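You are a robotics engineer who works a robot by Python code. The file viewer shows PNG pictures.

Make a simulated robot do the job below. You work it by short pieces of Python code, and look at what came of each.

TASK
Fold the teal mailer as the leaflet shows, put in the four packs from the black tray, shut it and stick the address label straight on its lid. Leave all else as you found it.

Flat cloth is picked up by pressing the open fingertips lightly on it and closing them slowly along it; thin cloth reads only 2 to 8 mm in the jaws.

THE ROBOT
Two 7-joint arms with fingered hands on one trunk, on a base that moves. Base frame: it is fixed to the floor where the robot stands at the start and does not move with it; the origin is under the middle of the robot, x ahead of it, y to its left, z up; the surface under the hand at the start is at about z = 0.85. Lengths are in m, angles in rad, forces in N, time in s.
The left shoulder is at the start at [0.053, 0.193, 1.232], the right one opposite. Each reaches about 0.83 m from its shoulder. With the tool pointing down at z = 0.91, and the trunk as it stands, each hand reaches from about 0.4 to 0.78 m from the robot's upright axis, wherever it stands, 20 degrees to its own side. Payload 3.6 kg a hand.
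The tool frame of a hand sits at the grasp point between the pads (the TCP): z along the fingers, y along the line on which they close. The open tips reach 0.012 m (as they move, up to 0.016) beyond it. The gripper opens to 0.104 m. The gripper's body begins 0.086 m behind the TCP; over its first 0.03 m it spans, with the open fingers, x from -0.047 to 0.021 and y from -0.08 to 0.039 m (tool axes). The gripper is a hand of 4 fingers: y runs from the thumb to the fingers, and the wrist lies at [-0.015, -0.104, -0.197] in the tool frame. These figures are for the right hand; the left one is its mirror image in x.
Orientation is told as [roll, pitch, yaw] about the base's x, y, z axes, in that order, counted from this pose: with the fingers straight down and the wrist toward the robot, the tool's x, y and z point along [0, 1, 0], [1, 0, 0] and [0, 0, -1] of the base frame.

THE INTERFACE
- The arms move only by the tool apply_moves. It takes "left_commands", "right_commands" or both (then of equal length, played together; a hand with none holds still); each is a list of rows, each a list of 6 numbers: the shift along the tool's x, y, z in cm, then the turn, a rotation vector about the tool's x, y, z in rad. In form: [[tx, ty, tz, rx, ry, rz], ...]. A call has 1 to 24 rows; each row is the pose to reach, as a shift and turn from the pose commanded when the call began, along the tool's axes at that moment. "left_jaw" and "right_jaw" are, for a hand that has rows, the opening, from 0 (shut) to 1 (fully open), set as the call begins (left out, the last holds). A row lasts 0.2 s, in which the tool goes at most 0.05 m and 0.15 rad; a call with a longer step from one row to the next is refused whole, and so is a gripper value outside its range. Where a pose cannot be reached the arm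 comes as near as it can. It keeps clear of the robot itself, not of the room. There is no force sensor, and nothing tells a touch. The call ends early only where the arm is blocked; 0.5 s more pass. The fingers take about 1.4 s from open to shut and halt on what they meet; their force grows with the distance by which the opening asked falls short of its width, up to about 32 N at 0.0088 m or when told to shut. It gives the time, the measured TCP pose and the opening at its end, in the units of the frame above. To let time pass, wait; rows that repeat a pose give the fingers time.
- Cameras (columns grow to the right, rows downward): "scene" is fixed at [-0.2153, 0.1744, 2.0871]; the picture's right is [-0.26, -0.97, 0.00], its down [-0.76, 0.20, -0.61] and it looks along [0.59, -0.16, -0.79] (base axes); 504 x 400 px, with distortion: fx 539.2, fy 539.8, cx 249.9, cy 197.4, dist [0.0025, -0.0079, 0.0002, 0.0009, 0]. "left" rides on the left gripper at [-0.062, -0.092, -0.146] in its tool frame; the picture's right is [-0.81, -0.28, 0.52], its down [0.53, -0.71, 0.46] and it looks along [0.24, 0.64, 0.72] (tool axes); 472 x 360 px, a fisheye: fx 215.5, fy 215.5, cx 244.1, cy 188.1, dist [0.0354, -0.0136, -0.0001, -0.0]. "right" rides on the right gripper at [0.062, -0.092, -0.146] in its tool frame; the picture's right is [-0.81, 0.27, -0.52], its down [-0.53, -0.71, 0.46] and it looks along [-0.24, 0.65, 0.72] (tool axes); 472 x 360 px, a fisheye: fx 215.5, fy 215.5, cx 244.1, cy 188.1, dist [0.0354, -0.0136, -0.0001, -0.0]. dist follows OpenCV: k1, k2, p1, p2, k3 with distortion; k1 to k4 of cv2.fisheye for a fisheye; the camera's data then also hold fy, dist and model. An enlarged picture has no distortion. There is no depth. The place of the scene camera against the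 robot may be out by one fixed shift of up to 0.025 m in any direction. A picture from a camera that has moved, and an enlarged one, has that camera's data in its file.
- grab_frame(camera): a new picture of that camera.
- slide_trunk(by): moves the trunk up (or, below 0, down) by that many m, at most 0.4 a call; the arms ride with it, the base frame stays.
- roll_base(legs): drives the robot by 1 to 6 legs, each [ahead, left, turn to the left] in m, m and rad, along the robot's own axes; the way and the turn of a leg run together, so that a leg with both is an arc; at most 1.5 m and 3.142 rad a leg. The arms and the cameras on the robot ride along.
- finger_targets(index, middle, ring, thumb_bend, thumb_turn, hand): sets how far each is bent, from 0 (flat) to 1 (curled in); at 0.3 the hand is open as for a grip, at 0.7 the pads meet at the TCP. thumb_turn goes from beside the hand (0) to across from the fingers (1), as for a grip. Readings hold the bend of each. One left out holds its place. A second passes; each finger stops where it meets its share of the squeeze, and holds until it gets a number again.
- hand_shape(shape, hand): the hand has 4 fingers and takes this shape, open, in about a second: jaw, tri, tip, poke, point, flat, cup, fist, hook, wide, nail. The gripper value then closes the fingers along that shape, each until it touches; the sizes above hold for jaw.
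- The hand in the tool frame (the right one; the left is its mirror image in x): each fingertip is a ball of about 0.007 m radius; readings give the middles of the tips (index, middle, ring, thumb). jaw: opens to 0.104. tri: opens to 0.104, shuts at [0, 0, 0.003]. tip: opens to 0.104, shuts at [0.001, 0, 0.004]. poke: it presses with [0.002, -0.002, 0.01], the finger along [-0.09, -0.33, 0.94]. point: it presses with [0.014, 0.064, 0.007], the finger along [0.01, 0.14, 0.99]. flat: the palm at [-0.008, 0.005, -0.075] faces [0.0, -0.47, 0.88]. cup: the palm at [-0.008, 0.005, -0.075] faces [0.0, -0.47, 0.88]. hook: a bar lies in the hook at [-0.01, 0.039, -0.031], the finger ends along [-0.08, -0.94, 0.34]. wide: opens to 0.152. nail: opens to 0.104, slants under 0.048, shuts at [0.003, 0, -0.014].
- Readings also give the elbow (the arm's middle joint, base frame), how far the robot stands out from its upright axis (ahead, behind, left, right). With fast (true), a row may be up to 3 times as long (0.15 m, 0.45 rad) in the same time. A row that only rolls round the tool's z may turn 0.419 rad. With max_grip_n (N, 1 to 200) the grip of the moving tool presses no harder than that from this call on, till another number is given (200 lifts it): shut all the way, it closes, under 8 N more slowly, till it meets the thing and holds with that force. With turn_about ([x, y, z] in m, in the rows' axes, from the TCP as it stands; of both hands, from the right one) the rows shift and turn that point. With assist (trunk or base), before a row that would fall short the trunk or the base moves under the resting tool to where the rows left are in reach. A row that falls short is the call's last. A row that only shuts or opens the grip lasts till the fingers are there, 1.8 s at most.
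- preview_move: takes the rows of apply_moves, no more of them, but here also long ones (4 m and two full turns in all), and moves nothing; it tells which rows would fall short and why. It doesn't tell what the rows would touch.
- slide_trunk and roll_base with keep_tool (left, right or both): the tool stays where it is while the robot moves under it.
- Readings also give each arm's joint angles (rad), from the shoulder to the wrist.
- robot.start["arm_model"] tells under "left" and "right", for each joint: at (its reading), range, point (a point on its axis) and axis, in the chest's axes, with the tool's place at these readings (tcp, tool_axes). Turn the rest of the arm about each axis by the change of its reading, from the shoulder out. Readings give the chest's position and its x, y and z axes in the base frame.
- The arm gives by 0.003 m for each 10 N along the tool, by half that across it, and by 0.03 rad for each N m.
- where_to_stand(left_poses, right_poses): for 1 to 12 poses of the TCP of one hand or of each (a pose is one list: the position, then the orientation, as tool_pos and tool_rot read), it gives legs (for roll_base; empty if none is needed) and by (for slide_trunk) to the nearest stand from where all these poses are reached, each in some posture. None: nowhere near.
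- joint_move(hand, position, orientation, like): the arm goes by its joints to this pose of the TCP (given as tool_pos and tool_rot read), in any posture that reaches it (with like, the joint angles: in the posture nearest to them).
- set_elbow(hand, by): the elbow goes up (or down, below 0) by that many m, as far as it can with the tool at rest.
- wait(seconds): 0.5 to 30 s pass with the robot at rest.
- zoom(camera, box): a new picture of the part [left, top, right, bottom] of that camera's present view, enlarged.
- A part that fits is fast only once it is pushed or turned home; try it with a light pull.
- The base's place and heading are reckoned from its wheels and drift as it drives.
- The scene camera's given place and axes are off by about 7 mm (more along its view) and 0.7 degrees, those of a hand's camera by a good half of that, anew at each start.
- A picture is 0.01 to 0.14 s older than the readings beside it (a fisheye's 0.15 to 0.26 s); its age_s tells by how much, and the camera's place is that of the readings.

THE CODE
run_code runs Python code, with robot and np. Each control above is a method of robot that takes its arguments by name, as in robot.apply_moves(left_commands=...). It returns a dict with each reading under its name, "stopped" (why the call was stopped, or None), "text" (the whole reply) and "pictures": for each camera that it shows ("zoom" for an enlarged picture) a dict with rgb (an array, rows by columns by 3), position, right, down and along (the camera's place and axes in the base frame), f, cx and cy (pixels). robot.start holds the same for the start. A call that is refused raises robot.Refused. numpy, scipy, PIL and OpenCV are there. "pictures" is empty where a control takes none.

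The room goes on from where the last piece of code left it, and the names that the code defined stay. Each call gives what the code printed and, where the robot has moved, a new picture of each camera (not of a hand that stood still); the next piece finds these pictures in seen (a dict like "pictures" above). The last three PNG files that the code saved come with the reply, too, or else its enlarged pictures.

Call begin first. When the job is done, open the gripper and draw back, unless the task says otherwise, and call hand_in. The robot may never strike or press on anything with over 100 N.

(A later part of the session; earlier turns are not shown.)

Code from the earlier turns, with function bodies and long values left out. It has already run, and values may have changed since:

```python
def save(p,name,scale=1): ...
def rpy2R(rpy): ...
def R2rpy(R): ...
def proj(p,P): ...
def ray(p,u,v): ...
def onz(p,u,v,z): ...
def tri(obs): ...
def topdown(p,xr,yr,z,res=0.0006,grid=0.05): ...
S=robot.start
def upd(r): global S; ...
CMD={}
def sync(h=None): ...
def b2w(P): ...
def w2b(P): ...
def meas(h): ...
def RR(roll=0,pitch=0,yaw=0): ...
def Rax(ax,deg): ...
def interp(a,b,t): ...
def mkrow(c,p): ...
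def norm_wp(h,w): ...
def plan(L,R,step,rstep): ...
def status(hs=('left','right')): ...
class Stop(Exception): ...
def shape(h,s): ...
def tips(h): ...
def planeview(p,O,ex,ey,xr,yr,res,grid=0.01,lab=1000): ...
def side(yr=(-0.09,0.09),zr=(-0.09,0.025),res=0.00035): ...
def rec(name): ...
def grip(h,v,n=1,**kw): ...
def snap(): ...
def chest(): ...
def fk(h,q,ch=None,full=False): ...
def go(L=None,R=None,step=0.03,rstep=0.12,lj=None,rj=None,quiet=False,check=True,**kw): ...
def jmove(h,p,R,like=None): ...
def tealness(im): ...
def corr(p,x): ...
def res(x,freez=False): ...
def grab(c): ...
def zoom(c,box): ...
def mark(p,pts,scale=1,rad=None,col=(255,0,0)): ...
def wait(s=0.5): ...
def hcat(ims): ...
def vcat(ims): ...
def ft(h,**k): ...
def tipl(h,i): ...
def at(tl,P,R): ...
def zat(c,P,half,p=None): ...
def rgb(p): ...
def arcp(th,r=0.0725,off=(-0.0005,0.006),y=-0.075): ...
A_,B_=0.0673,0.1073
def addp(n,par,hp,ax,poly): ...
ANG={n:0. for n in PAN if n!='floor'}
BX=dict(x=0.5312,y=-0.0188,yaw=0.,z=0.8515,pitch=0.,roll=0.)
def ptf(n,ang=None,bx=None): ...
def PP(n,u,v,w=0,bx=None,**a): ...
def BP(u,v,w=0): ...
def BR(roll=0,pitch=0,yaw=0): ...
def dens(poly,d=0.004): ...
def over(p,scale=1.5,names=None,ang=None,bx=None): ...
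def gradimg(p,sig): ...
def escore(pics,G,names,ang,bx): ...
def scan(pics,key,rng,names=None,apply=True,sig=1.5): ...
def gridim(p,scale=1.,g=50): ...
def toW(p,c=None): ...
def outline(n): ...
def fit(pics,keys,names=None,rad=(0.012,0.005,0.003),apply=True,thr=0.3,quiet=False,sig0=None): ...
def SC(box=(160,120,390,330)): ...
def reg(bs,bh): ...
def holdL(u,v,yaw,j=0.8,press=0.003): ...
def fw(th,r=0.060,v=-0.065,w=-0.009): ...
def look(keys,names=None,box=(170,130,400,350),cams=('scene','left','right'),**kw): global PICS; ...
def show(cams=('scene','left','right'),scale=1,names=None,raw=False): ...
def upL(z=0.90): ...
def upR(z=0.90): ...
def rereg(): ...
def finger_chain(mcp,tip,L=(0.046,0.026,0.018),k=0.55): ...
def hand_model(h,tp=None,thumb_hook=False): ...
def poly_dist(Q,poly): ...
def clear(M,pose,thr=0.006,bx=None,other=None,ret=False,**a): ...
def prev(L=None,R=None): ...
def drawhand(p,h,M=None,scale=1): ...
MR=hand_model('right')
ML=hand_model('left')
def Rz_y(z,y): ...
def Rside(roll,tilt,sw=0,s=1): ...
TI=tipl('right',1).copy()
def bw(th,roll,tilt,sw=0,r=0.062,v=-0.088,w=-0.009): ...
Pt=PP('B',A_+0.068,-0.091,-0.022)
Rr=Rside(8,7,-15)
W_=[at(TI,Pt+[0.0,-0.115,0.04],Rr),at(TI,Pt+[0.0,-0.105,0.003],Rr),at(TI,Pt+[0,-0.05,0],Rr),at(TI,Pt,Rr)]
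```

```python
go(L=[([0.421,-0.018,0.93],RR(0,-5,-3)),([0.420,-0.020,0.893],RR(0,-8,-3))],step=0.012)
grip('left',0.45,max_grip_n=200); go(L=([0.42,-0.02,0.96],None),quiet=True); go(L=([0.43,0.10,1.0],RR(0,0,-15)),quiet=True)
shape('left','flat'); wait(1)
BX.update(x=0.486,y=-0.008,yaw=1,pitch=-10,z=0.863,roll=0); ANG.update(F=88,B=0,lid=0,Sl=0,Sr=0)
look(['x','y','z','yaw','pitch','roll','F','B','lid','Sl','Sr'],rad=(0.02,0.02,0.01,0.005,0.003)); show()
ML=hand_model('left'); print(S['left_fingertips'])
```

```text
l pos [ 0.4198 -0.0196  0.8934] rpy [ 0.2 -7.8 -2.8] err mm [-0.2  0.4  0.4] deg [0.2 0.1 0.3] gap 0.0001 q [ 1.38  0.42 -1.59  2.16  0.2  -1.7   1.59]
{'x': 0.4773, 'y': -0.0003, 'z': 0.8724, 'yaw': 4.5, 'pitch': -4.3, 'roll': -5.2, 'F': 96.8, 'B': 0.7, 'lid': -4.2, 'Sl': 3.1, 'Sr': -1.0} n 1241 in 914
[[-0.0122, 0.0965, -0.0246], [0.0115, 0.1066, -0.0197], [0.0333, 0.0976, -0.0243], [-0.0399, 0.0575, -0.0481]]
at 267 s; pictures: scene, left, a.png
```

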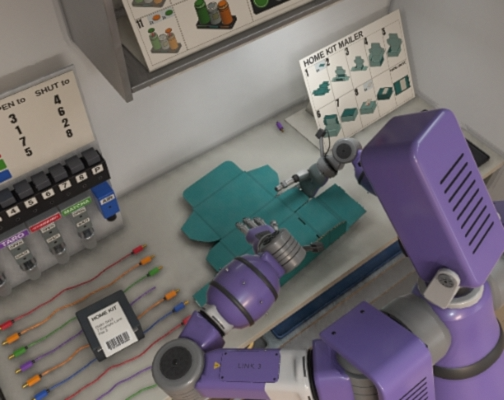

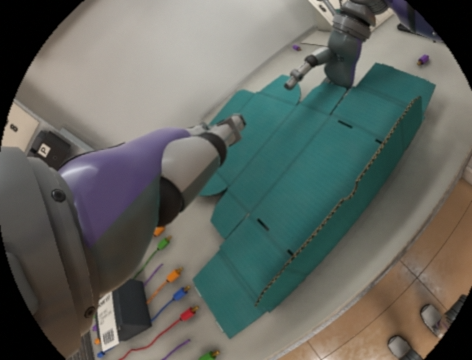

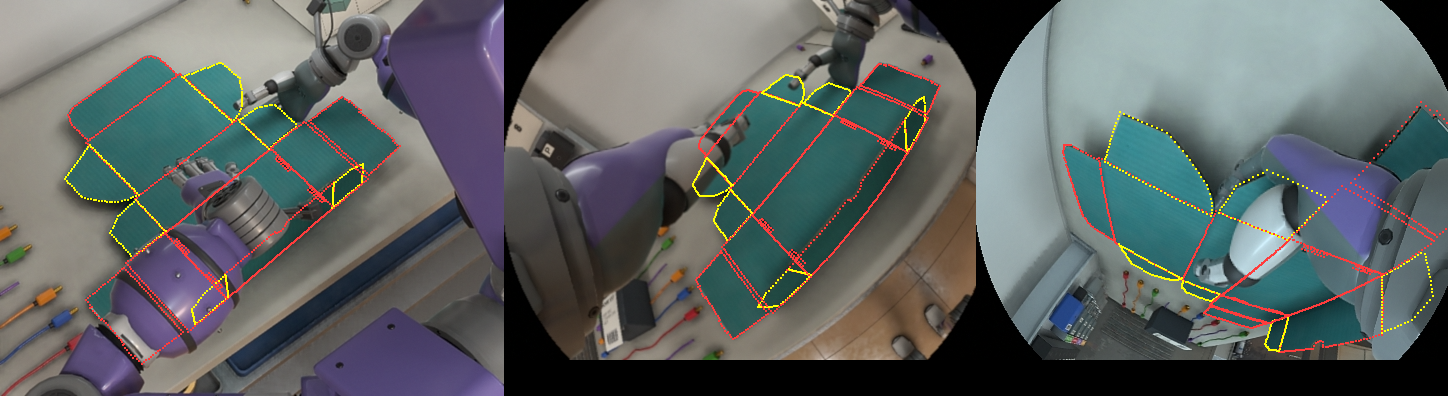

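```python
BX.update(pitch=0,roll=0,z=0.8515); ANG.update(Sl=0,Sr=0,lid=0,F=93)
TL=tipl('left',1).copy()
for yaw,pit,u,v in [(-25,25,0.01,-0.02),(-45,20,0.01,-0.02),(-60,10,0.0,-0.02),(-45,30,0.01,-0.02),(-10,30,0.01,-0.02)]:
    ps_=at(TL,BP(u,v,0.007),BR(0,pit,yaw)); print(yaw,pit,'|',clear(ML,ps_,B=138,other=(MR,bw(138,100,20))),'||',clear(ML,ps_,B=120)); prev(L=ps_)
```

```text
-25 25 | floor/midT:-1 F/thP:1 F/thT:5 B/ringM:5 lid/idxP:-8 lid/idxM:4 lid/palm:-9 lid/midP:-9 lid/ringP:-10 lid/ringM:-2 lid/thB:-18 lid/thP:3 T/palm:1 T/thB:-17 T/cam:5 table/midT:1 other:thT/thT:19 || floor/midT:-1 F/thP:1 F/thT:5 T/wrist:-22 table/midT:1
reach ok
-45 20 | floor/midT:-1 F/thP:-5 F/thT:-3 B/ringP:2 B/ringM:-1 B/ringT:6 lid/idxP:-4 lid/palm:-14 lid/midP:-10 lid/ringP:-9 lid/ringM:-5 lid/thB:-19 T/palm:-1 T/thB:-8 T/cam:-3 table/midT:1 || floor/midT:-1 F/thP:-5 F/thT:-3 lid/palm:3 T/palm:3 T/wrist:-32 table/midT:1
reach ok
-60 10 | floor/idxT:6 floor/midT:-1 floor/ringT:5 F/idxP:6 F/thB:-4 F/thP:-7 F/thT:-8 B/ringP:6 B/ringM:6 lid/palm:-19 lid/midP:-1 lid/ringP:-9 lid/ringM:3 lid/thB:-3 lid/wrist:-2 T/palm:-16 T/wrist:-3 T/cam:6 Dl/palm:-7 Dl/thB:4 Dl/wrist:1 table/midT:1 || floor/idxT:6 floor/midT:-1 floor/ringT:5 F/idxP:6 F/thB:-4 F/thP:-7 F/thT:-8 T/wrist:-2 table/midT:1
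reach ok
-45 30 | floor/midT:-1 F/thP:4 F/thT:5 B/ringP:0 B/ringM:-6 B/ringT:2 lid/idxP:-9 lid/idxM:3 lid/palm:1 lid/midP:-10 lid/midM:1 lid/ringP:-7 lid/ringM:-9 lid/thB:-14 lid/thP:-7 table/midT:1 || floor/midT:-1 F/thP:4 F/thT:5 lid/palm:-21 lid/ringP:2 lid/wrist:0 T/palm:-23 T/wrist:-36 T/cam:-1 table/midT:1
reach ok
-10 30 | floor/midT:-1 lid/idxP:-9 lid/idxM:-2 lid/palm:-1 lid/midP:-10 lid/midM:4 lid/ringP:-9 lid/ringM:-1 lid/thB:-14 lid/thP:-8 lid/thT:5 T/thB:-6 table/midT:1 other:thT/thT:8 || floor/midT:-1 lid/palm:3 T/palm:1 T/wrist:-32 table/midT:1
reach ok
at 267 s; pictures: scene
```

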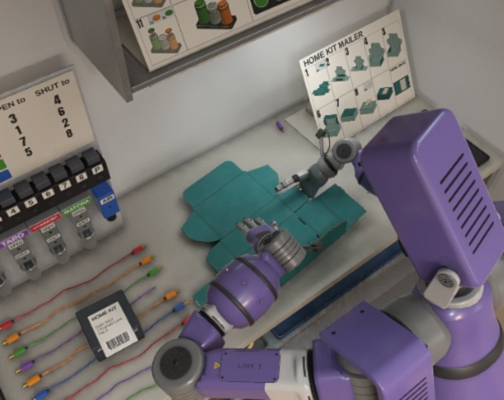

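```python
res_=[]
for yaw in (-10,-25,-40,-55):
  for pit in (5,12,20,28):
    for u in (-0.02,-0.005,0.01):
      for rl in (0,-15,15):
        R=BR(0,pit,yaw); R=Rax(R@[0,0.88,0.47],rl)@R
        ps_=at(TL,BP(u,-0.02,0.007),R)
        c=clear(ML,ps_,thr=0.0,ret=True,F=85,B=90)
        if any(k[0] in('F','eFl','eFr') for k in c): continue
        for lid in range(0,-60,-5):
            c=[k for k in clear(ML,ps_,thr=0.0,ret=True,F=85,B=138,lid=lid) if k[0] in ('B','lid','T','Dl','Dr')]
            if not c: break
        res_.append((-lid,yaw,pit,u,rl))
print(sorted(res_)[:12])
```

```text
[(15, -10, 12, 0.01, -15), (20, -10, 20, -0.005, -15), (25, -40, 12, 0.01, -15), (25, -40, 20, -0.02, 0), (25, -25, 20, -0.005, -15), (25, -10, 20, 0.01, -15), (25, -10, 20, 0.01, 0), (25, -10, 28, -0.02, -15), (30, -55, 20, -0.02, 0), (30, -40, 28, -0.02, 15), (30, -25, 20, 0.01, -15), (30, -25, 20, 0.01, 0)]
at 267 s; pictures: none, as the robot has not moved
```

```python
R=BR(0,14,-15); Rl=Rax(R@[0,0.88,0.47],-12)@R
Ph=BP(0.008,-0.03,0.0075)
print(clear(ML,at(TL,Ph,Rl),F=90,B=30,other=(MR,CMD['right'])))
go(L=at(TL,Ph+[0,0,0.07],Rl),quiet=True); go(L=at(TL,Ph+[0,0,-0.009],Rl),step=0.01); print(tips('left'))
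ANG['B']=25
look(None); scan(list(PICS.values()),'B',np.arange(5,45,1.),['B','lid','T','Dl','Dr','eBl'])
fit(list(PICS.values()),['x','y','yaw','F','B','lid','eBr'],rad=(0.02,0.01,0.005,0.003)); show()
R_,t_=ptf('B'); print((tips('right')-t_)@R_)
```

```text
floor/midT:-1 floor/ringT:3 F/thB:5 F/thP:-3 table/midT:1 table/ringT:5
l pos [ 0.3785 -0.0366  0.8669] rpy [-9.  12.1 -4.6] err mm [-0.7 -1.3  7.4] deg [-0.  -2.3  0.1] gap 0.0 q [ 1.31  0.46 -1.47  2.09  0.56 -1.51  1.55]
[[ 0.4774 -0.0527  0.8722]
 [ 0.4912 -0.0317  0.864 ]
 [ 0.4821 -0.0075  0.8645]
 [ 0.4433 -0.0737  0.9073]]
B 23.0 score 974 med 625
{'x': 0.4859, 'y': -0.002, 'yaw': 5.0, 'F': 76.4, 'B': 32.2, 'lid': -13.8, 'eBr': 20.7} n 946 in 461
[[ 0.1372 -0.1047 -0.009 ]
 [ 0.1208 -0.1001 -0.0049]
 [ 0.1042 -0.0989  0.0013]
 [ 0.1589 -0.0936  0.0469]]
at 271 s; pictures: scene, left, a.png
```

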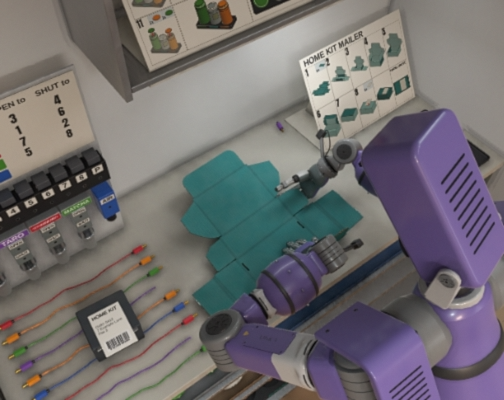

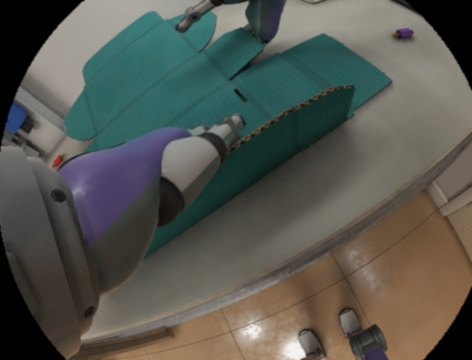

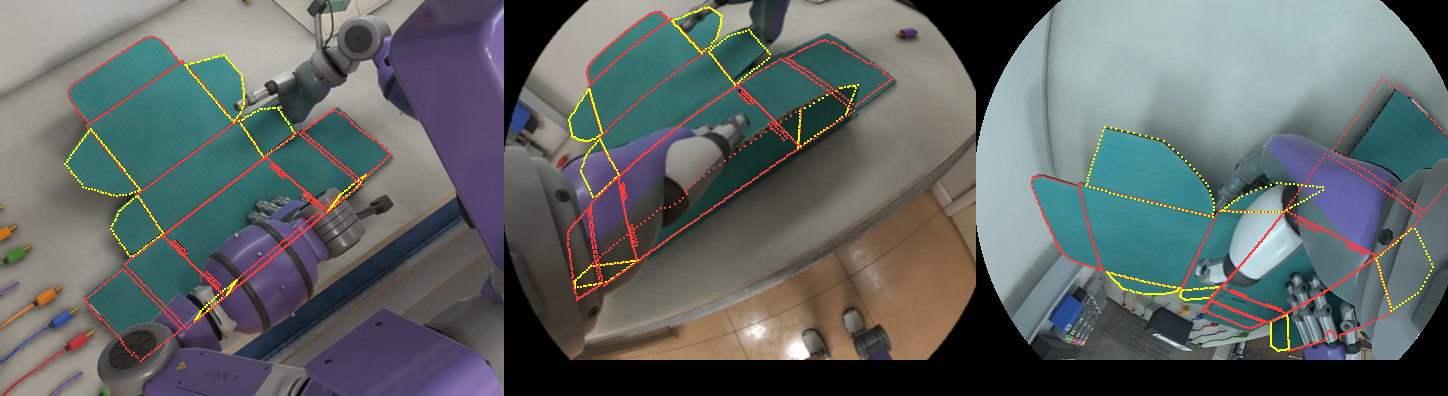

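```python
ANG.update(B=20,lid=-3,eBr=10,F=85)
fit(list(PICS.values()),['x','y','z','yaw','pitch','roll','F','B','lid','eBr','Sl','Sr'],rad=(0.015,0.01,0.005,0.003,0.003)); status()
R_,t_=ptf('B'); print((tips('right')-t_)@R_)
save(hcat([over(zat('scene',tips('right')[1],45),1.3),over(zat('left',tips('right')[1],70),1.3)]),'a.png')
```

```text
{'x': 0.4805, 'y': -0.0002, 'z': 0.8585, 'yaw': 4.6, 'pitch': -6.1, 'roll': 0.2, 'F': 87.4, 'B': 14.1, 'lid': -2.1, 'eBr': 19.2, 'Sl': 2.2, 'Sr': 0.6} n 1016 in 844
l pos [ 0.3785 -0.0366  0.8669] rpy [-9.  12.1 -4.6] err mm [-0.7 -1.3  7.4] deg [-0.  -2.3  0.1] gap 0.0 q [ 1.31  0.46 -1.47  2.09  0.56 -1.51  1.55]
r pos [ 0.6156 -0.0929  0.9101] rpy [ 49.2  79.1 -53.1] err mm [-1.5  0.6 -1.1] deg [-0.2 -0.3 -0.3] gap 0.047 q [ 1.07  0.43 -0.49  1.17  1.32 -1.25  1.86]
[[ 0.1388 -0.106  -0.0093]
 [ 0.1217 -0.1015 -0.0086]
 [ 0.1043 -0.1005 -0.0061]
 [ 0.1482 -0.0948  0.0499]]
at 271 s; pictures: a.png
```

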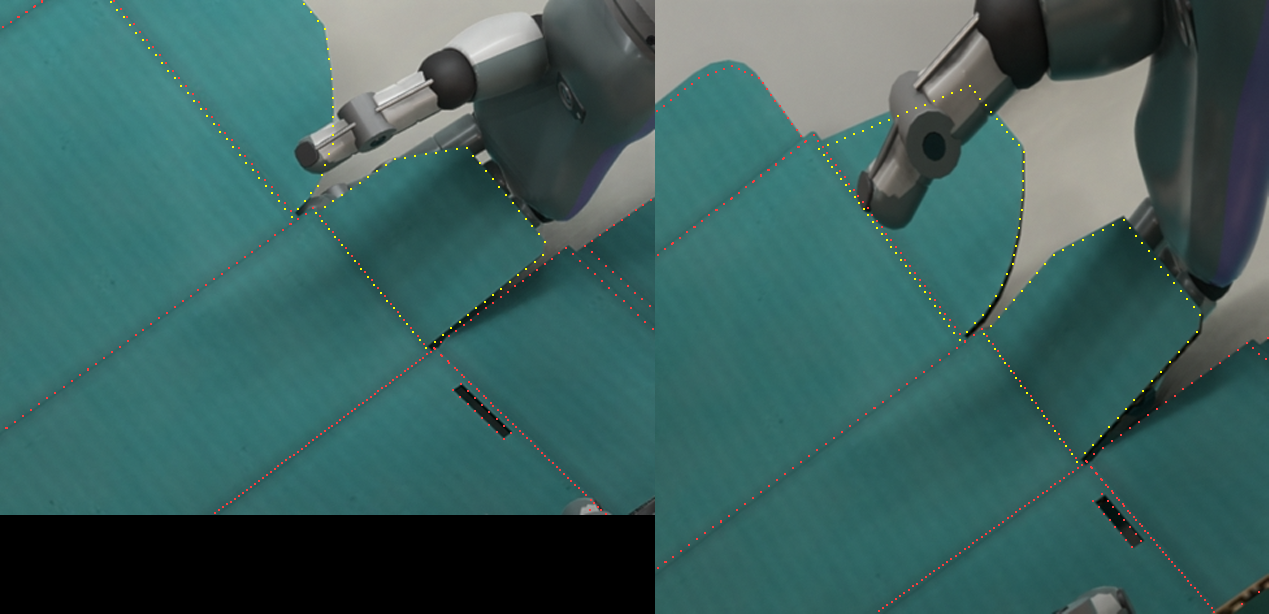

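```python
go(L=(CMD['left'][0]+[0,0,0.035],None),step=0.015,quiet=True)
BX.update(pitch=0,roll=0,z=0.8515)
R=BR(0,30,-15); Rl=Rax(R@[0,0.88,0.47],-8)@R
Ph=BP(0.035,-0.03,0.0075)
print(clear(ML,at(TL,Ph,Rl),F=90,B=30,other=(MR,CMD['right'])))
go(L=at(TL,Ph+[0,0,0.035],Rl),quiet=True); go(L=at(TL,Ph+[0,0,-0.007],Rl),step=0.01); print(tips('left')); status(['right'])
ANG['B']=30
look(['x','y','z','yaw','pitch','roll','F','B','lid','eBr'],rad=(0.02,0.01,0.005,0.003)); show()
R_,t_=ptf('B'); print((tips('right')-t_)@R_)
```

```text
floor/midT:-1 table/midT:1
l pos [ 0.4169 -0.0307  0.8942] rpy [-4.6 28.1 -5.8] err mm [ 1.4 -1.   4.8] deg [-0.  -2.   0.1] gap 0.0 q [ 1.44  0.37 -1.33  1.78  0.99 -1.59  1.27]
[[ 0.5125 -0.0506  0.8712]
 [ 0.5226 -0.0273  0.8617]
 [ 0.5153 -0.0051  0.8665]
 [ 0.4878 -0.0739  0.9122]]
r pos [ 0.6164 -0.0926  0.9097] rpy [ 49.6  79.1 -52.5] err mm [-0.8  0.9 -1.5] deg [-0.1 -0.3 -0. ] gap 0.047 q [ 1.07  0.43 -0.49  1.18  1.32 -1.25  1.86]
{'x': 0.4835, 'y': 0.001, 'z': 0.8535, 'yaw': 4.8, 'pitch': -1.6, 'roll': 0.3, 'F': 86.5, 'B': 30.6, 'lid': -5.8, 'eBr': 20.9} n 1212 in 698
[[ 0.1379 -0.1073 -0.0138]
 [ 0.1213 -0.1018 -0.0096]
 [ 0.1045 -0.1013 -0.0063]
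 [ 0.1596 -0.0958  0.0419]]
at 275 s; pictures: scene, left, a.png
```

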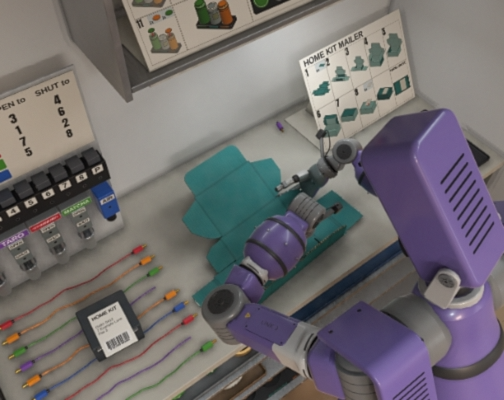

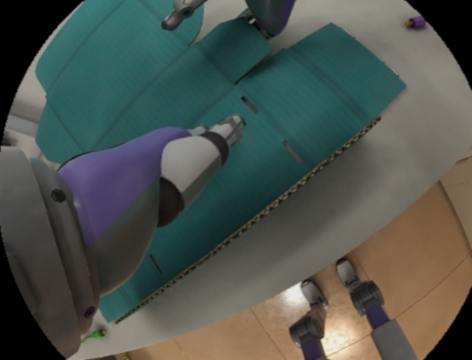

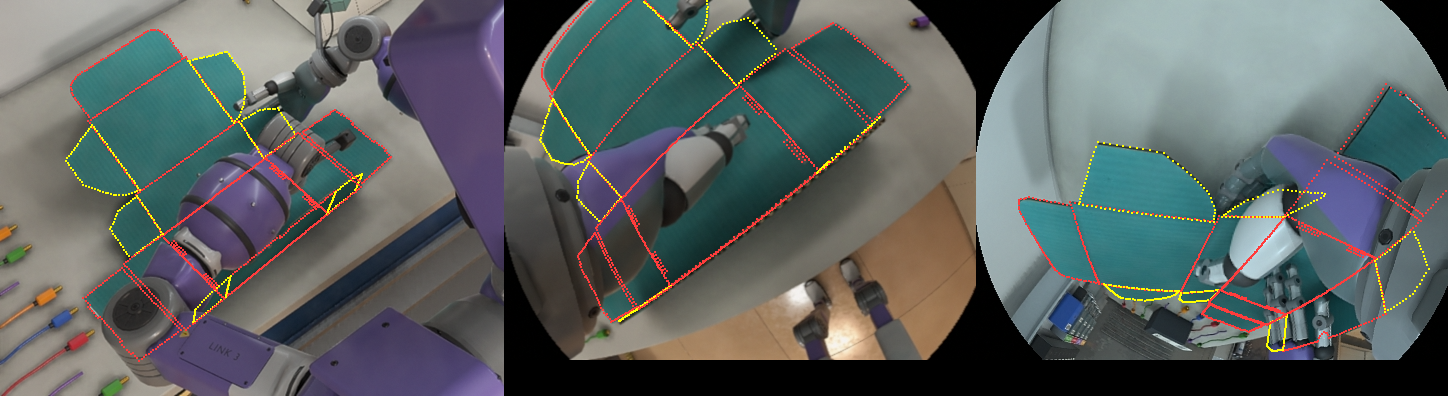

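```python
go(L=at(TL,Ph+[0,0,-0.010],Rl),quiet=True)
BX.update(pitch=0,roll=0,z=0.8515)
W_=[bw(33,22,8,-10,r=0.060,v=-0.097),bw(42,35,10,-5,r=0.064,v=-0.094),bw(52,47,12,0,r=0.066,v=-0.092),bw(62,57,14,0,r=0.066,v=-0.091)]
go(R=W_,step=0.01,rstep=0.08); ANG['B']=62
look(['x','y','z','yaw','pitch','roll','B','lid','eBr'],rad=(0.02,0.01,0.005,0.003)); show()
R_,t_=ptf('B'); print((tips('right')-t_)@R_); status(['left'])
```

```text
r pos [ 0.5769 -0.0788  0.9329] rpy [73.5 32.  -4.2] err mm [-0.2  1.3  1.2] deg [ 0.1  0.1 -0.1] gap 0.046 q [ 0.89  0.51 -0.44  1.44  1.4  -0.98  0.99]
{'x': 0.4796, 'y': 0.0007, 'z': 0.8539, 'yaw': 4.0, 'pitch': 0.9, 'roll': 0.1, 'B': 59.5, 'lid': -2.3, 'eBr': 8.1} n 1127 in 747
[[ 0.153  -0.0848 -0.009 ]
 [ 0.1362 -0.088  -0.0088]
 [ 0.1215 -0.0949 -0.0072]
 [ 0.1486 -0.0785  0.0513]]
l pos [ 0.4175 -0.0305  0.8917] rpy [-4.9 28.1 -5.9] err mm [ 2.  -0.8  5.3] deg [-0.2 -2.1  0.1] gap 0.0 q [ 1.46  0.37 -1.35  1.78  0.99 -1.57  1.28]
at 280 s; pictures: scene, right, a.png
```

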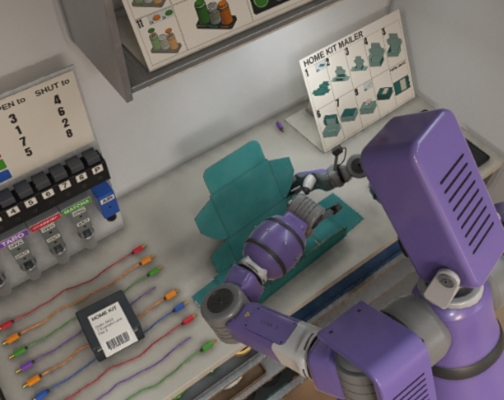

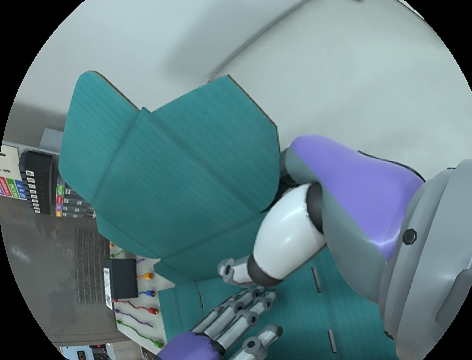

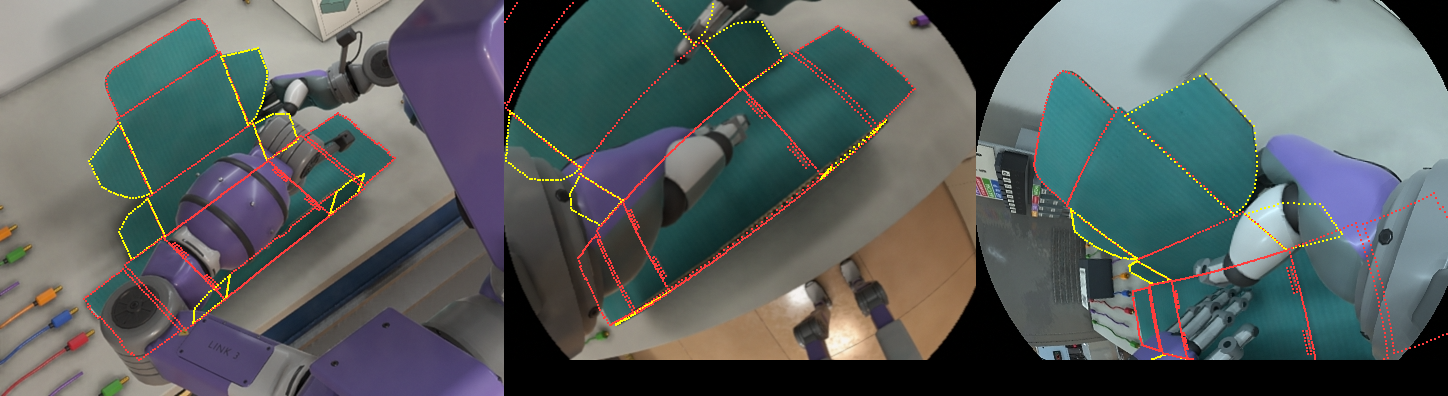

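```python
BX.update(pitch=0,roll=0,z=0.8515)
go(R=[bw(48,45,12,0,r=0.066,v=-0.090),bw(36,35,10,0,r=0.066,v=-0.090)],step=0.015,quiet=True)
go(L=(CMD['left'][0]+[-0.005,0.02,0.06],None),step=0.02,quiet=True)
for tb,tt in [(0.,0.),(0.7,0.),(0.34,0.)]:
    ft('left',thumb_bend=tb,thumb_turn=tt); wait(0.8); print(tb,tt,S['left_fingertips'][3])
ANG['B']=33
look(['x','y','z','yaw','pitch','roll','B','lid','eBr'],rad=(0.02,0.01,0.005,0.003)); show(raw=True)
```

```text
0.0 0.0 [-0.1081, -0.046, -0.0909]
0.7 0.0 [-0.0934, 0.0128, -0.0609]
0.34 0.0 [-0.1068, -0.0239, -0.0777]
{'x': 0.4746, 'y': 0.0043, 'z': 0.8514, 'yaw': 2.6, 'pitch': 0.7, 'roll': -0.7, 'B': 36.9, 'lid': -7.5, 'eBr': 25.8} n 1053 in 716
at 289 s; pictures: scene, right, left, a.png
```

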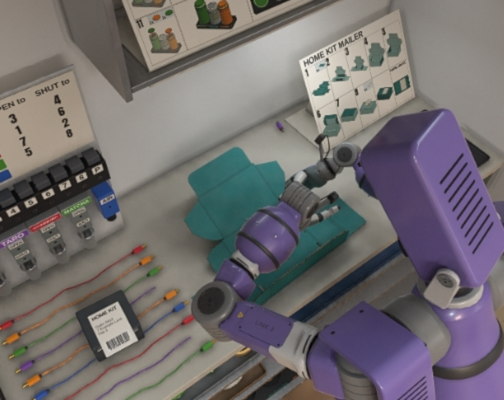

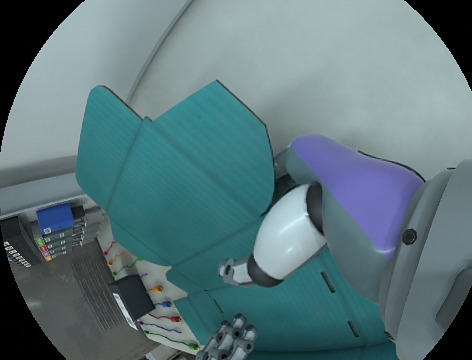

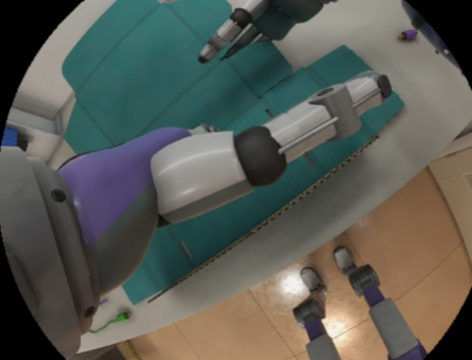

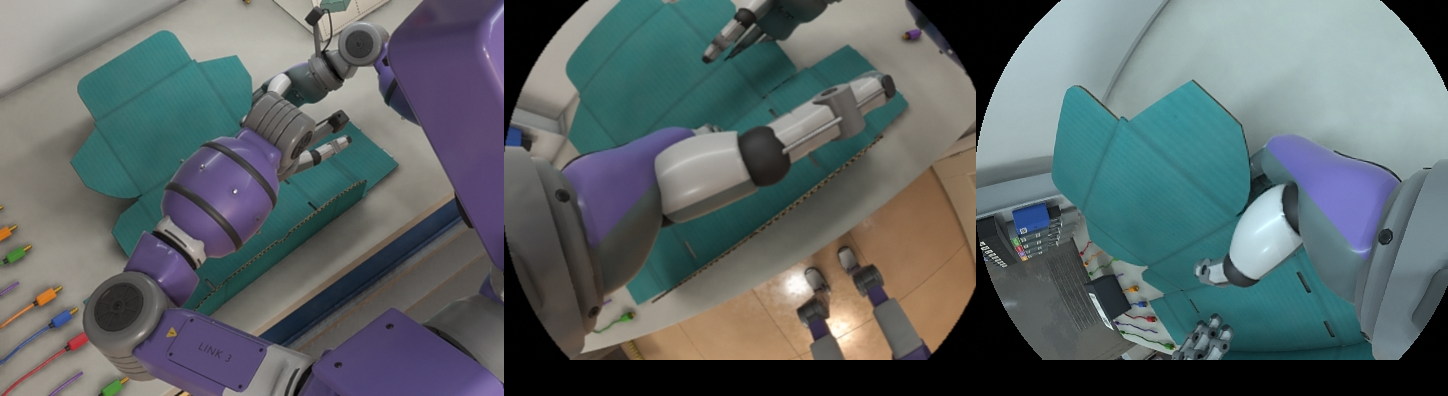

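```python
BX.update(pitch=0,roll=0,z=0.8515)
ft('left',thumb_bend=0.8,thumb_turn=0.); wait(0.8); ML=hand_model('left'); print(S['left_fingertips'])
R=BR(0,17,-12); Rl=Rax(R@[0,0.88,0.47],-10)@R
Ph=BP(0.010,-0.0,0.0075); hp=at(TL,Ph,Rl)
print(clear(ML,hp,F=87,B=37))
for lid in (0,-10,-20,-30): print(lid,clear(ML,hp,thr=0,F=87,B=138,lid=lid))
path=[(50,45,12),(65,60,14),(80,72,17),(95,83,20),(110,92,20),(125,100,20),(138,105,20)]
for th,ro,ti in path: print(th,clear(MR,bw(th,ro,ti,0,r=0.066,v=-0.090),thr=0.002,B=th,eBr=10,lid=-15*(th>115),other=(ML,hp)))
prev(R=[bw(th,ro,ti,0,r=0.066,v=-0.090) for th,ro,ti in path],L=[hp]*len(path))
```

```text
[[-0.0122, 0.0965, -0.0246], [0.0107, 0.1061, -0.0193], [0.0336, 0.0971, -0.0233], [-0.0743, 0.0261, -0.0499]]
floor/midT:-1 floor/ringT:3 F/thP:-2 F/thT:-7 table/midT:1 table/ringT:5
0 floor/midT:-1 F/thP:-2 F/thT:-7 lid/palm:-19 lid/ringP:0 T/palm:-19 T/thB:0 T/wrist:-24 T/cam:0
-10 floor/midT:-1 F/thP:-2 F/thT:-7 T/palm:-1 T/wrist:-26
-20 floor/midT:-1 F/thP:-2 F/thT:-7
-30 floor/midT:-1 F/thP:-2 F/thT:-7
50 B/midT:1 B/ringT:0 eBr/ringP:1
65 B/midT:1 B/ringT:0
80 B/midT:1 B/ringT:-1
95 B/midT:1 B/ringT:-2 eBr/ringT:1 Dr/palm:2
110 B/midT:1 B/ringT:-3 eBr/ringT:0
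125 B/midT:1 B/ringT:-4 eBr/ringT:-1 other:thT/thT:26
138 B/midT:1 B/ringT:-6 eBr/ringT:-1 other:thT/thT:24
reach ok
at 291 s; pictures: scene, left
```

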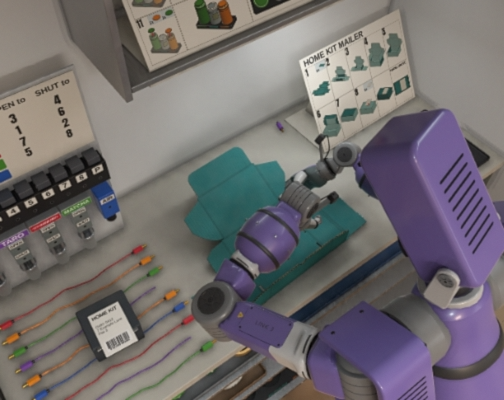

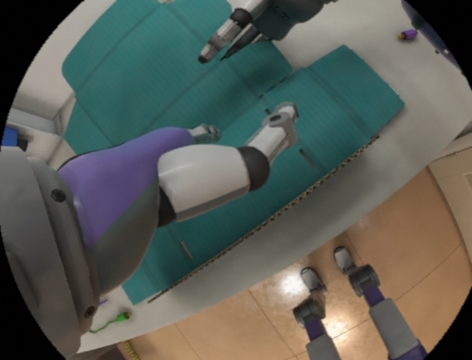

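```python
ft('left',thumb_bend=0.4,thumb_turn=0.); wait(0.8); ML=hand_model('left')
print(clear(ML,hp,F=87,B=37),'|',clear(ML,hp,thr=0,F=87,B=138,lid=-20),'|',clear(MR,bw(138,105,20,0,r=0.066,v=-0.090),thr=0.002,B=138,other=(ML,hp)))
go(L=at(TL,Ph+[0,0,0.04],Rl),quiet=True); go(L=at(TL,Ph+[0,0,-0.011],Rl),step=0.01); print(tips('left'))
go(R=[bw(th,ro,ti,0,r=0.066,v=-0.090) for th,ro,ti in path[:3]],step=0.01,rstep=0.08); ANG.update(B=80,lid=0,eBr=10)
look(['x','y','z','yaw','pitch','roll','B','lid','eBr'],rad=(0.02,0.01,0.005,0.003)); BX.update(pitch=0,roll=0,z=0.8515)
go(R=[bw(th,ro,ti,0,r=0.066,v=-0.090) for th,ro,ti in path[3:5]],step=0.01,rstep=0.08); ANG.update(B=110)
look(['x','y','z','yaw','pitch','roll','B','lid','eBr'],rad=(0.02,0.01,0.005,0.003)); show()
R_,t_=ptf('B'); print((tips('right')-t_)@R_); status(['left'])
```

```text
floor/midT:-1 floor/ringT:3 table/midT:1 table/ringT:5 | floor/midT:-1 | B/midT:1 B/ringT:-6 eBr/ringT:-1
l pos [ 0.3769 -0.0017  0.8654] rpy [-7.4 15.8 -4.6] err mm [ 0.3 -0.9  2.9] deg [-0.1 -1.5 -0.1] gap 0.1409 q [ 1.32  0.56 -1.43  2.13  0.65 -1.51  1.48]
[[ 0.4758 -0.0186  0.8642]
 [ 0.488   0.002   0.8556]
 [ 0.479   0.0255  0.8579]
 [ 0.3795 -0.0963  0.9576]]
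r pos [ 0.5407 -0.0802  0.9362] rpy [72.2 16.9 -3. ] err mm [0.4 0.6 1. ] deg [-0.  -0.3 -0.2] gap 0.046 q [ 0.7   0.56 -0.38  1.65  1.38 -0.81  0.81]
{'x': 0.472, 'y': 0.0053, 'z': 0.853, 'yaw': 2.6, 'pitch': 0.3, 'roll': 0.1, 'B': 78.6, 'lid': -3.1, 'eBr': 3.8} n 855 in 541
r pos [ 0.4978 -0.0832  0.9273] rpy [69.9 -2.2  3.1] err mm [-0.4  0.8  0. ] deg [-0.1 -0.3 -0.1] gap 0.0455 q [ 0.53  0.57 -0.3   1.72  1.62 -0.71  0.24]
{'x': 0.4722, 'y': 0.0048, 'z': 0.8497, 'yaw': 0.4, 'pitch': 0.0, 'roll': -0.4, 'B': 115.5, 'lid': -16.3, 'eBr': -6.4} n 893 in 445
[[ 0.1465 -0.0805 -0.0245]
 [ 0.1324 -0.0874 -0.0189]
 [ 0.118  -0.0962 -0.0142]
 [ 0.1667 -0.0865  0.0337]]
l pos [ 0.377  -0.0014  0.8652] rpy [-7.3 15.6 -4.6] err mm [ 0.4 -0.7  2.7] deg [-0.1 -1.7 -0.1] gap 0.1409 q [ 1.32  0.56 -1.43  2.13  0.65 -1.51  1.48]
at 300 s; pictures: scene, right, left, a.png
```

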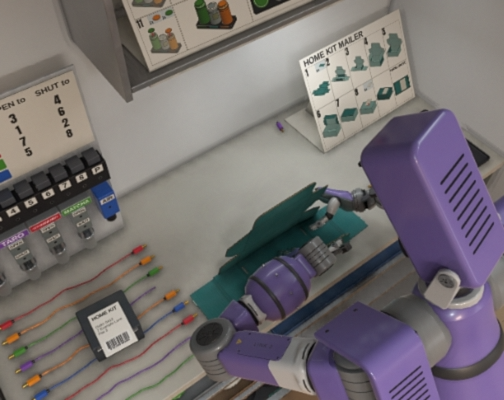

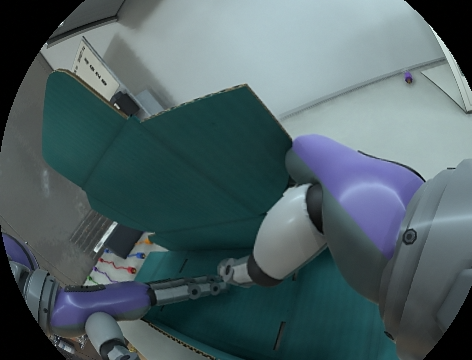

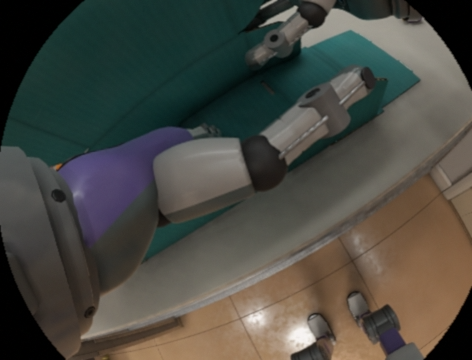

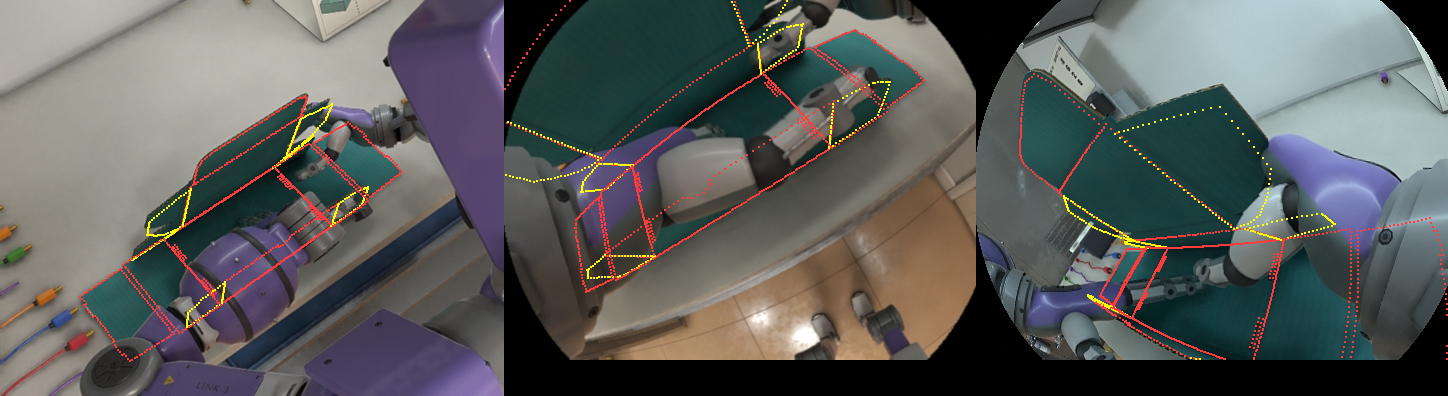

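```python
BX.update(pitch=0,roll=0,z=0.8515); ANG.update(B=105,lid=0,eBr=8,Dr=20)
fit(list(PICS.values()),['x','y','yaw','B','lid','Dr','Dl','T'],rad=(0.01,0.005,0.003))
path2=[(118,96,20),(126,101,20),(133,105,20)]
go(R=[bw(th,ro,ti,3,r=0.066,v=-0.092) for th,ro,ti in path2],step=0.01,rstep=0.08); ANG.update(B=133,lid=-10)
look(None); scan(list(PICS.values()),'lid',np.arange(-35,5,1.),['lid','T','Dl']);fit(list(PICS.values()),['x','y','yaw','B','lid','Dr','T'],rad=(0.015,0.01,0.005,0.003)); show()
R_,t_=ptf('B'); print((tips('right')-t_)@R_); status(['left'])
```

```text
{'x': 0.4714, 'y': 0.0055, 'yaw': 0.7, 'B': 105.4, 'lid': -3.1, 'Dr': 22.9, 'Dl': 1.7, 'T': 1.9} n 844 in 510
r pos [ 0.4692 -0.0901  0.9116] rpy [ 69.4 -14.6   8.7] err mm [0.  1.  1.8] deg [ 0.1 -0.5 -0.2] gap 0.0467 q [ 0.43  0.48 -0.18  1.66  1.86 -0.83 -0.26]
lid -9.0 score 566 med 433
{'x': 0.4676, 'y': 0.0034, 'yaw': -1.1, 'B': 134.5, 'lid': -12.5, 'Dr': 23.1, 'T': 2.8} n 1117 in 521
[[ 0.1448 -0.083  -0.0239]
 [ 0.13   -0.0881 -0.0175]
 [ 0.1161 -0.097  -0.0122]
 [ 0.1698 -0.0948  0.0307]]
l pos [ 0.3769 -0.0015  0.865 ] rpy [-7.2 15.5 -4.7] err mm [ 0.2 -0.7  2.5] deg [ 0.  -1.8 -0.3] gap 0.1409 q [ 1.32  0.56 -1.43  2.13  0.65 -1.51  1.48]
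at 301 s; pictures: scene, right, a.png
```

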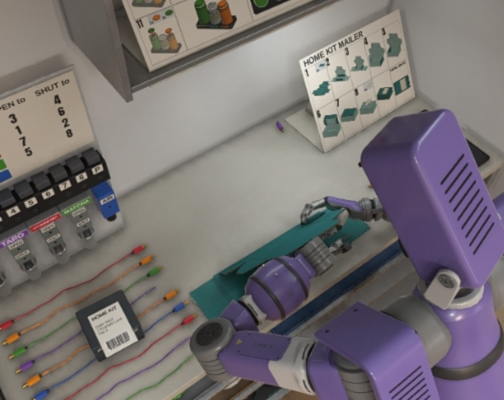

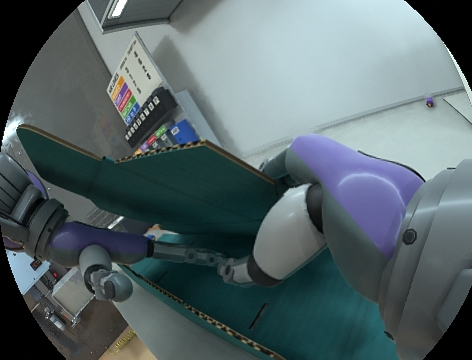

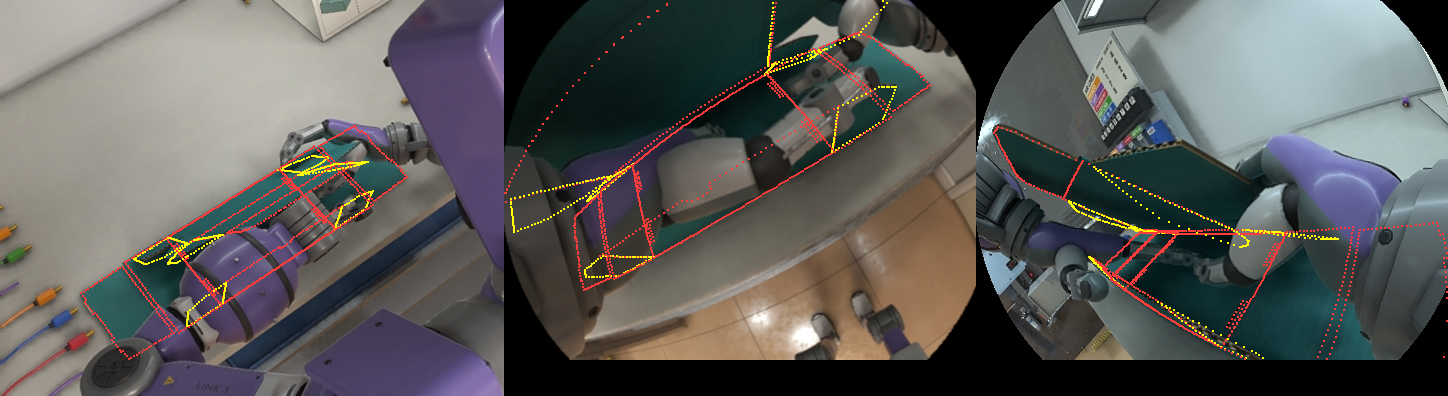

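```python
ANG.update(B=127,lid=-2,Dr=0,eBr=5,T=0)
fit(list(PICS.values()),['x','y','yaw','B','lid','Dr'],rad=(0.01,0.005,0.003))
Bmax=ANG['B']
go(R=[bw(th,ro,ti,3,r=0.066,v=-0.094) for th,ro,ti in [(120,96,20),(105,88,20),(90,80,20),(75,72,17),(65,65,15)]],step=0.02,rstep=0.1); ANG.update(B=82,lid=-2)
look(None); scan(list(PICS.values()),'B',np.arange(65,100,1.),['B','lid','T','Dl','eBl']);fit(list(PICS.values()),['x','y','yaw','B','lid','Dr','T','eBr','eBl'],rad=(0.01,0.005,0.003)); show()
```

```text
{'x': 0.4675, 'y': 0.0041, 'yaw': -1.0, 'B': 125.5, 'lid': 0.7, 'Dr': 0.1} n 1124 in 525
r pos [ 0.5462 -0.0893  0.9299] rpy [73.7 24.2 -5. ] err mm [ 0.3  1.2 -0.8] deg [ 0.2  0.1 -0.2] gap 0.0467 q [ 0.75  0.6  -0.43  1.61  1.42 -0.82  0.93]
B 83.0 score 838 med 542
{'x': 0.4692, 'y': 0.005, 'yaw': -1.4, 'B': 82.3, 'lid': -0.2, 'Dr': -1.4, 'T': -0.3, 'eBr': 4.7, 'eBl': 1.9} n 883 in 611
at 304 s; pictures: scene, right, a.png
```

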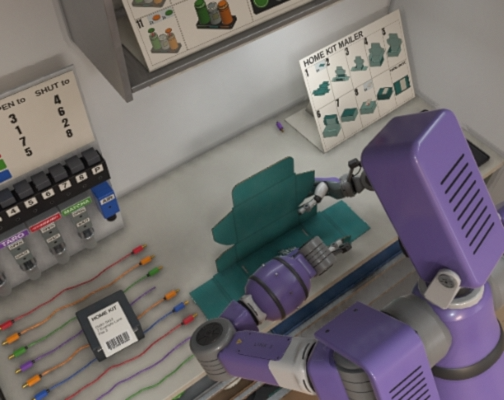

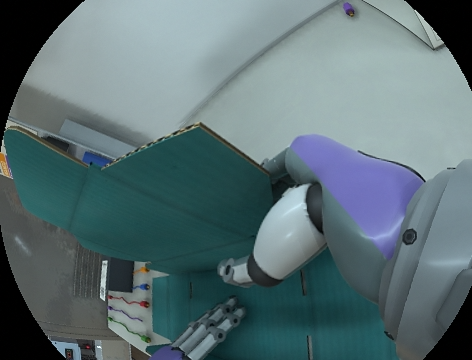

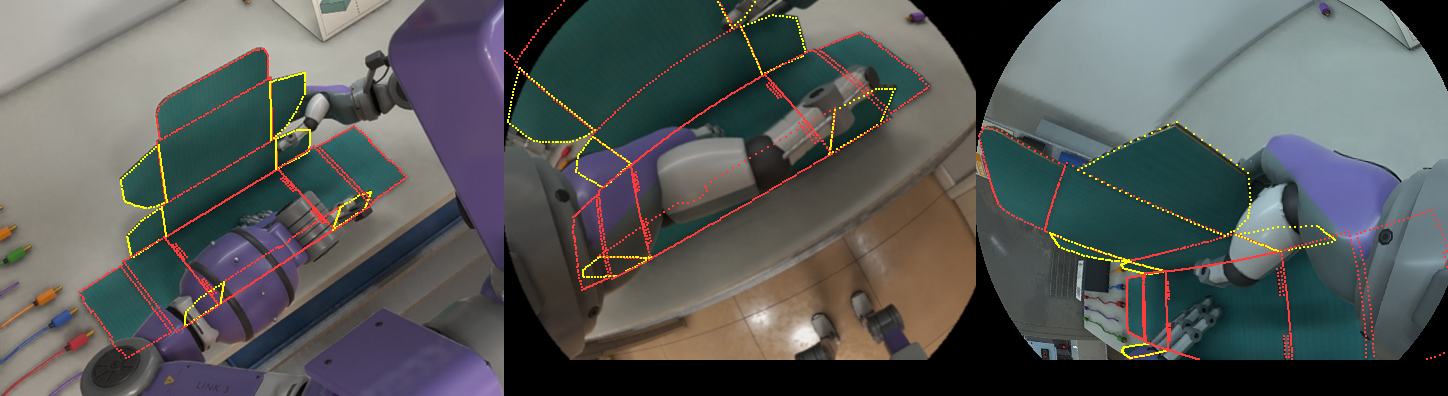

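```python
pp=[(80,72,17),(95,83,20),(110,92,20),(122,98,22),(131,102,24),(138,105,25)]
print(clear(MR,bw(138,105,25,3,r=0.066,v=-0.092),thr=0.003,B=138,other=(ML,CMD['left'])))
go(R=[bw(th,ro,ti,3,r=0.066,v=-0.092) for th,ro,ti in pp],step=0.015,rstep=0.1); ANG.update(B=136,lid=-8,Dr=0)
look(['x','y','yaw','B','lid'],rad=(0.01,0.005,0.003)); a=over(PICS['right'],1)
go(R=[bw(th,ro,ti,3,r=0.066,v=-0.094) for th,ro,ti in [(125,98,20),(105,88,20),(90,80,20),(75,72,17),(70,68,15)]],step=0.02,rstep=0.1); ANG.update(B=89,lid=-2)
look(None); scan(list(PICS.values()),'B',np.arange(75,105,1.),['B','lid','T','Dl','eBl']);fit(list(PICS.values()),['x','y','yaw','B','lid','F','Dr','T','eBr','eBl'],rad=(0.01,0.005,0.003)); save(hcat([a,over(PICS['scene'],1),over(PICS['right'],1)]),'a.png')
```

```text
B/midT:1 B/ringT:-5 eBr/ringT:-3 Dr/thB:-2
r pos [ 0.4605 -0.0907  0.9105] rpy [ 64.3 -14.4   7.9] err mm [1.7 0.3 4. ] deg [ 0.2 -0.8 -0.1] gap 0.0473 q [ 0.39  0.56 -0.23  1.76  1.78 -0.71 -0.18]
{'x': 0.4687, 'y': 0.0046, 'yaw': -2.7, 'B': 136.4, 'lid': -10.0} n 924 in 518
r pos [ 0.5372 -0.0912  0.9317] rpy [74.1 21.2 -5.5] err mm [-0.9  1.1 -0.7] deg [ 0.2 -0.   0.1] gap 0.0466 q [ 0.7   0.64 -0.44  1.66  1.42 -0.75  0.92]
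B 90.0 score 789 med 582
{'x': 0.4683, 'y': 0.0057, 'yaw': -2.9, 'B': 89.4, 'lid': 1.6, 'F': 87.3, 'Dr': -0.1, 'T': -3.2, 'eBr': 5.5, 'eBl': 1.9} n 863 in 493
at 309 s; pictures: scene, right, a.png
```

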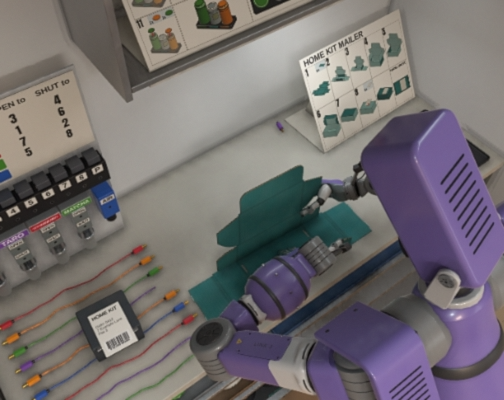

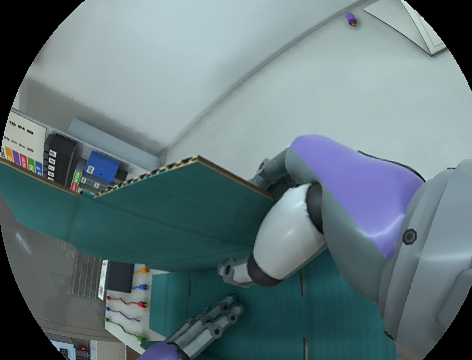

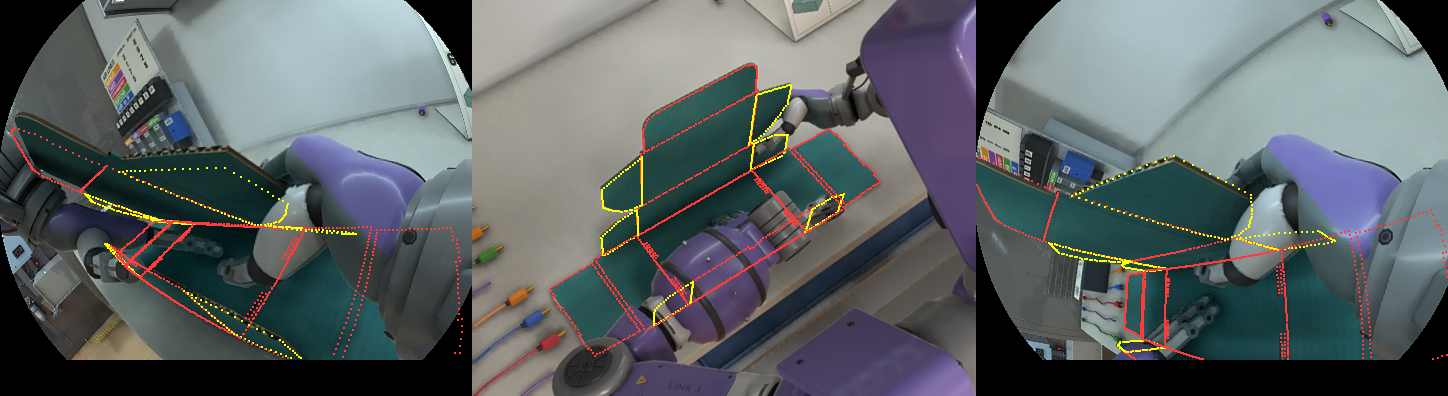

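```python
go(R=[bw(72,70,15,3,r=0.066,v=-0.15),bw(72,70,20,-10,r=0.08,v=-0.21)],quiet=True)
go(R=([0.50,-0.25,0.98],Rside(80,45,-10)),quiet=True)
go(L=[(CMD['left'][0]+[-0.01,0.0,0.05],None),(CMD['left'][0]+[-0.01,0.06,0.13],None)],quiet=True)
shape('left','jaw'); shape('right','point')
go(L=(BP(-0.01,0.05,0.13),BR(0,0,-90)),quiet=True); wait(.5)
ML=hand_model('left'); MR=hand_model('right'); print(S['right_fingertips'])
print(clear(ML,(BP(-0.008,0.035,0.011),BR(0,0,-90)),thr=0.012))
def hold(h,u,v,yaw,j=1.0,press=0.006,z0=0.885):
    R=BR(0,0,yaw); P=BP(u,v); k='L' if h=='left' else 'R'
    go(**{k:(np.r_[P[:2],z0],R),k.lower()+'j':j},quiet=True,step=0.02); wait(0.5)
    low=min(tips(h)[:,2])-meas(h)[0][2]
    go(**{k:(np.r_[P[:2],0.860-low-press],R)},step=0.008)
hold('left',-0.008,0.035,-90)
look(['x','y','yaw','B','F','lid','eBr','eFr','eBl','eFl'],rad=(0.01,0.005,0.003))
save(hcat([over(PICS['scene'],1),drawhand(zat('left',meas('right')[0],70),'right'),rgb(zat('scene',meas('right')[0],45))]),'a.png')
```

```text
[[0.0139, 0.0632, -0.0001], [-0.009, -0.0071, -0.0578], [-0.0247, -0.0099, -0.0624], [0.0176, 0.0311, -0.0269]]
floor/idxT:-1 floor/midT:0 floor/ringT:3 floor/thT:0 Sl/thT:7 table/idxT:1 table/midT:2 table/ringT:5 table/thT:2
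l pos [0.4609 0.0417 0.8633] rpy [  0.2  -0.7 -93. ] err mm [-1.2  0.7  5.3] deg [-0.8 -0.2 -0.1] gap 0.102 q [ 1.32  0.65 -1.22  1.62  1.56 -1.06 -0.86]
{'x': 0.4695, 'y': 0.0061, 'yaw': -3.1, 'B': 90.6, 'F': 87.9, 'lid': -0.0, 'eBr': 5.4, 'eFr': -1.0, 'eBl': 7.3, 'eFl': -1.0} n 1144 in 677
at 323 s; pictures: scene, right, left, a.png
```

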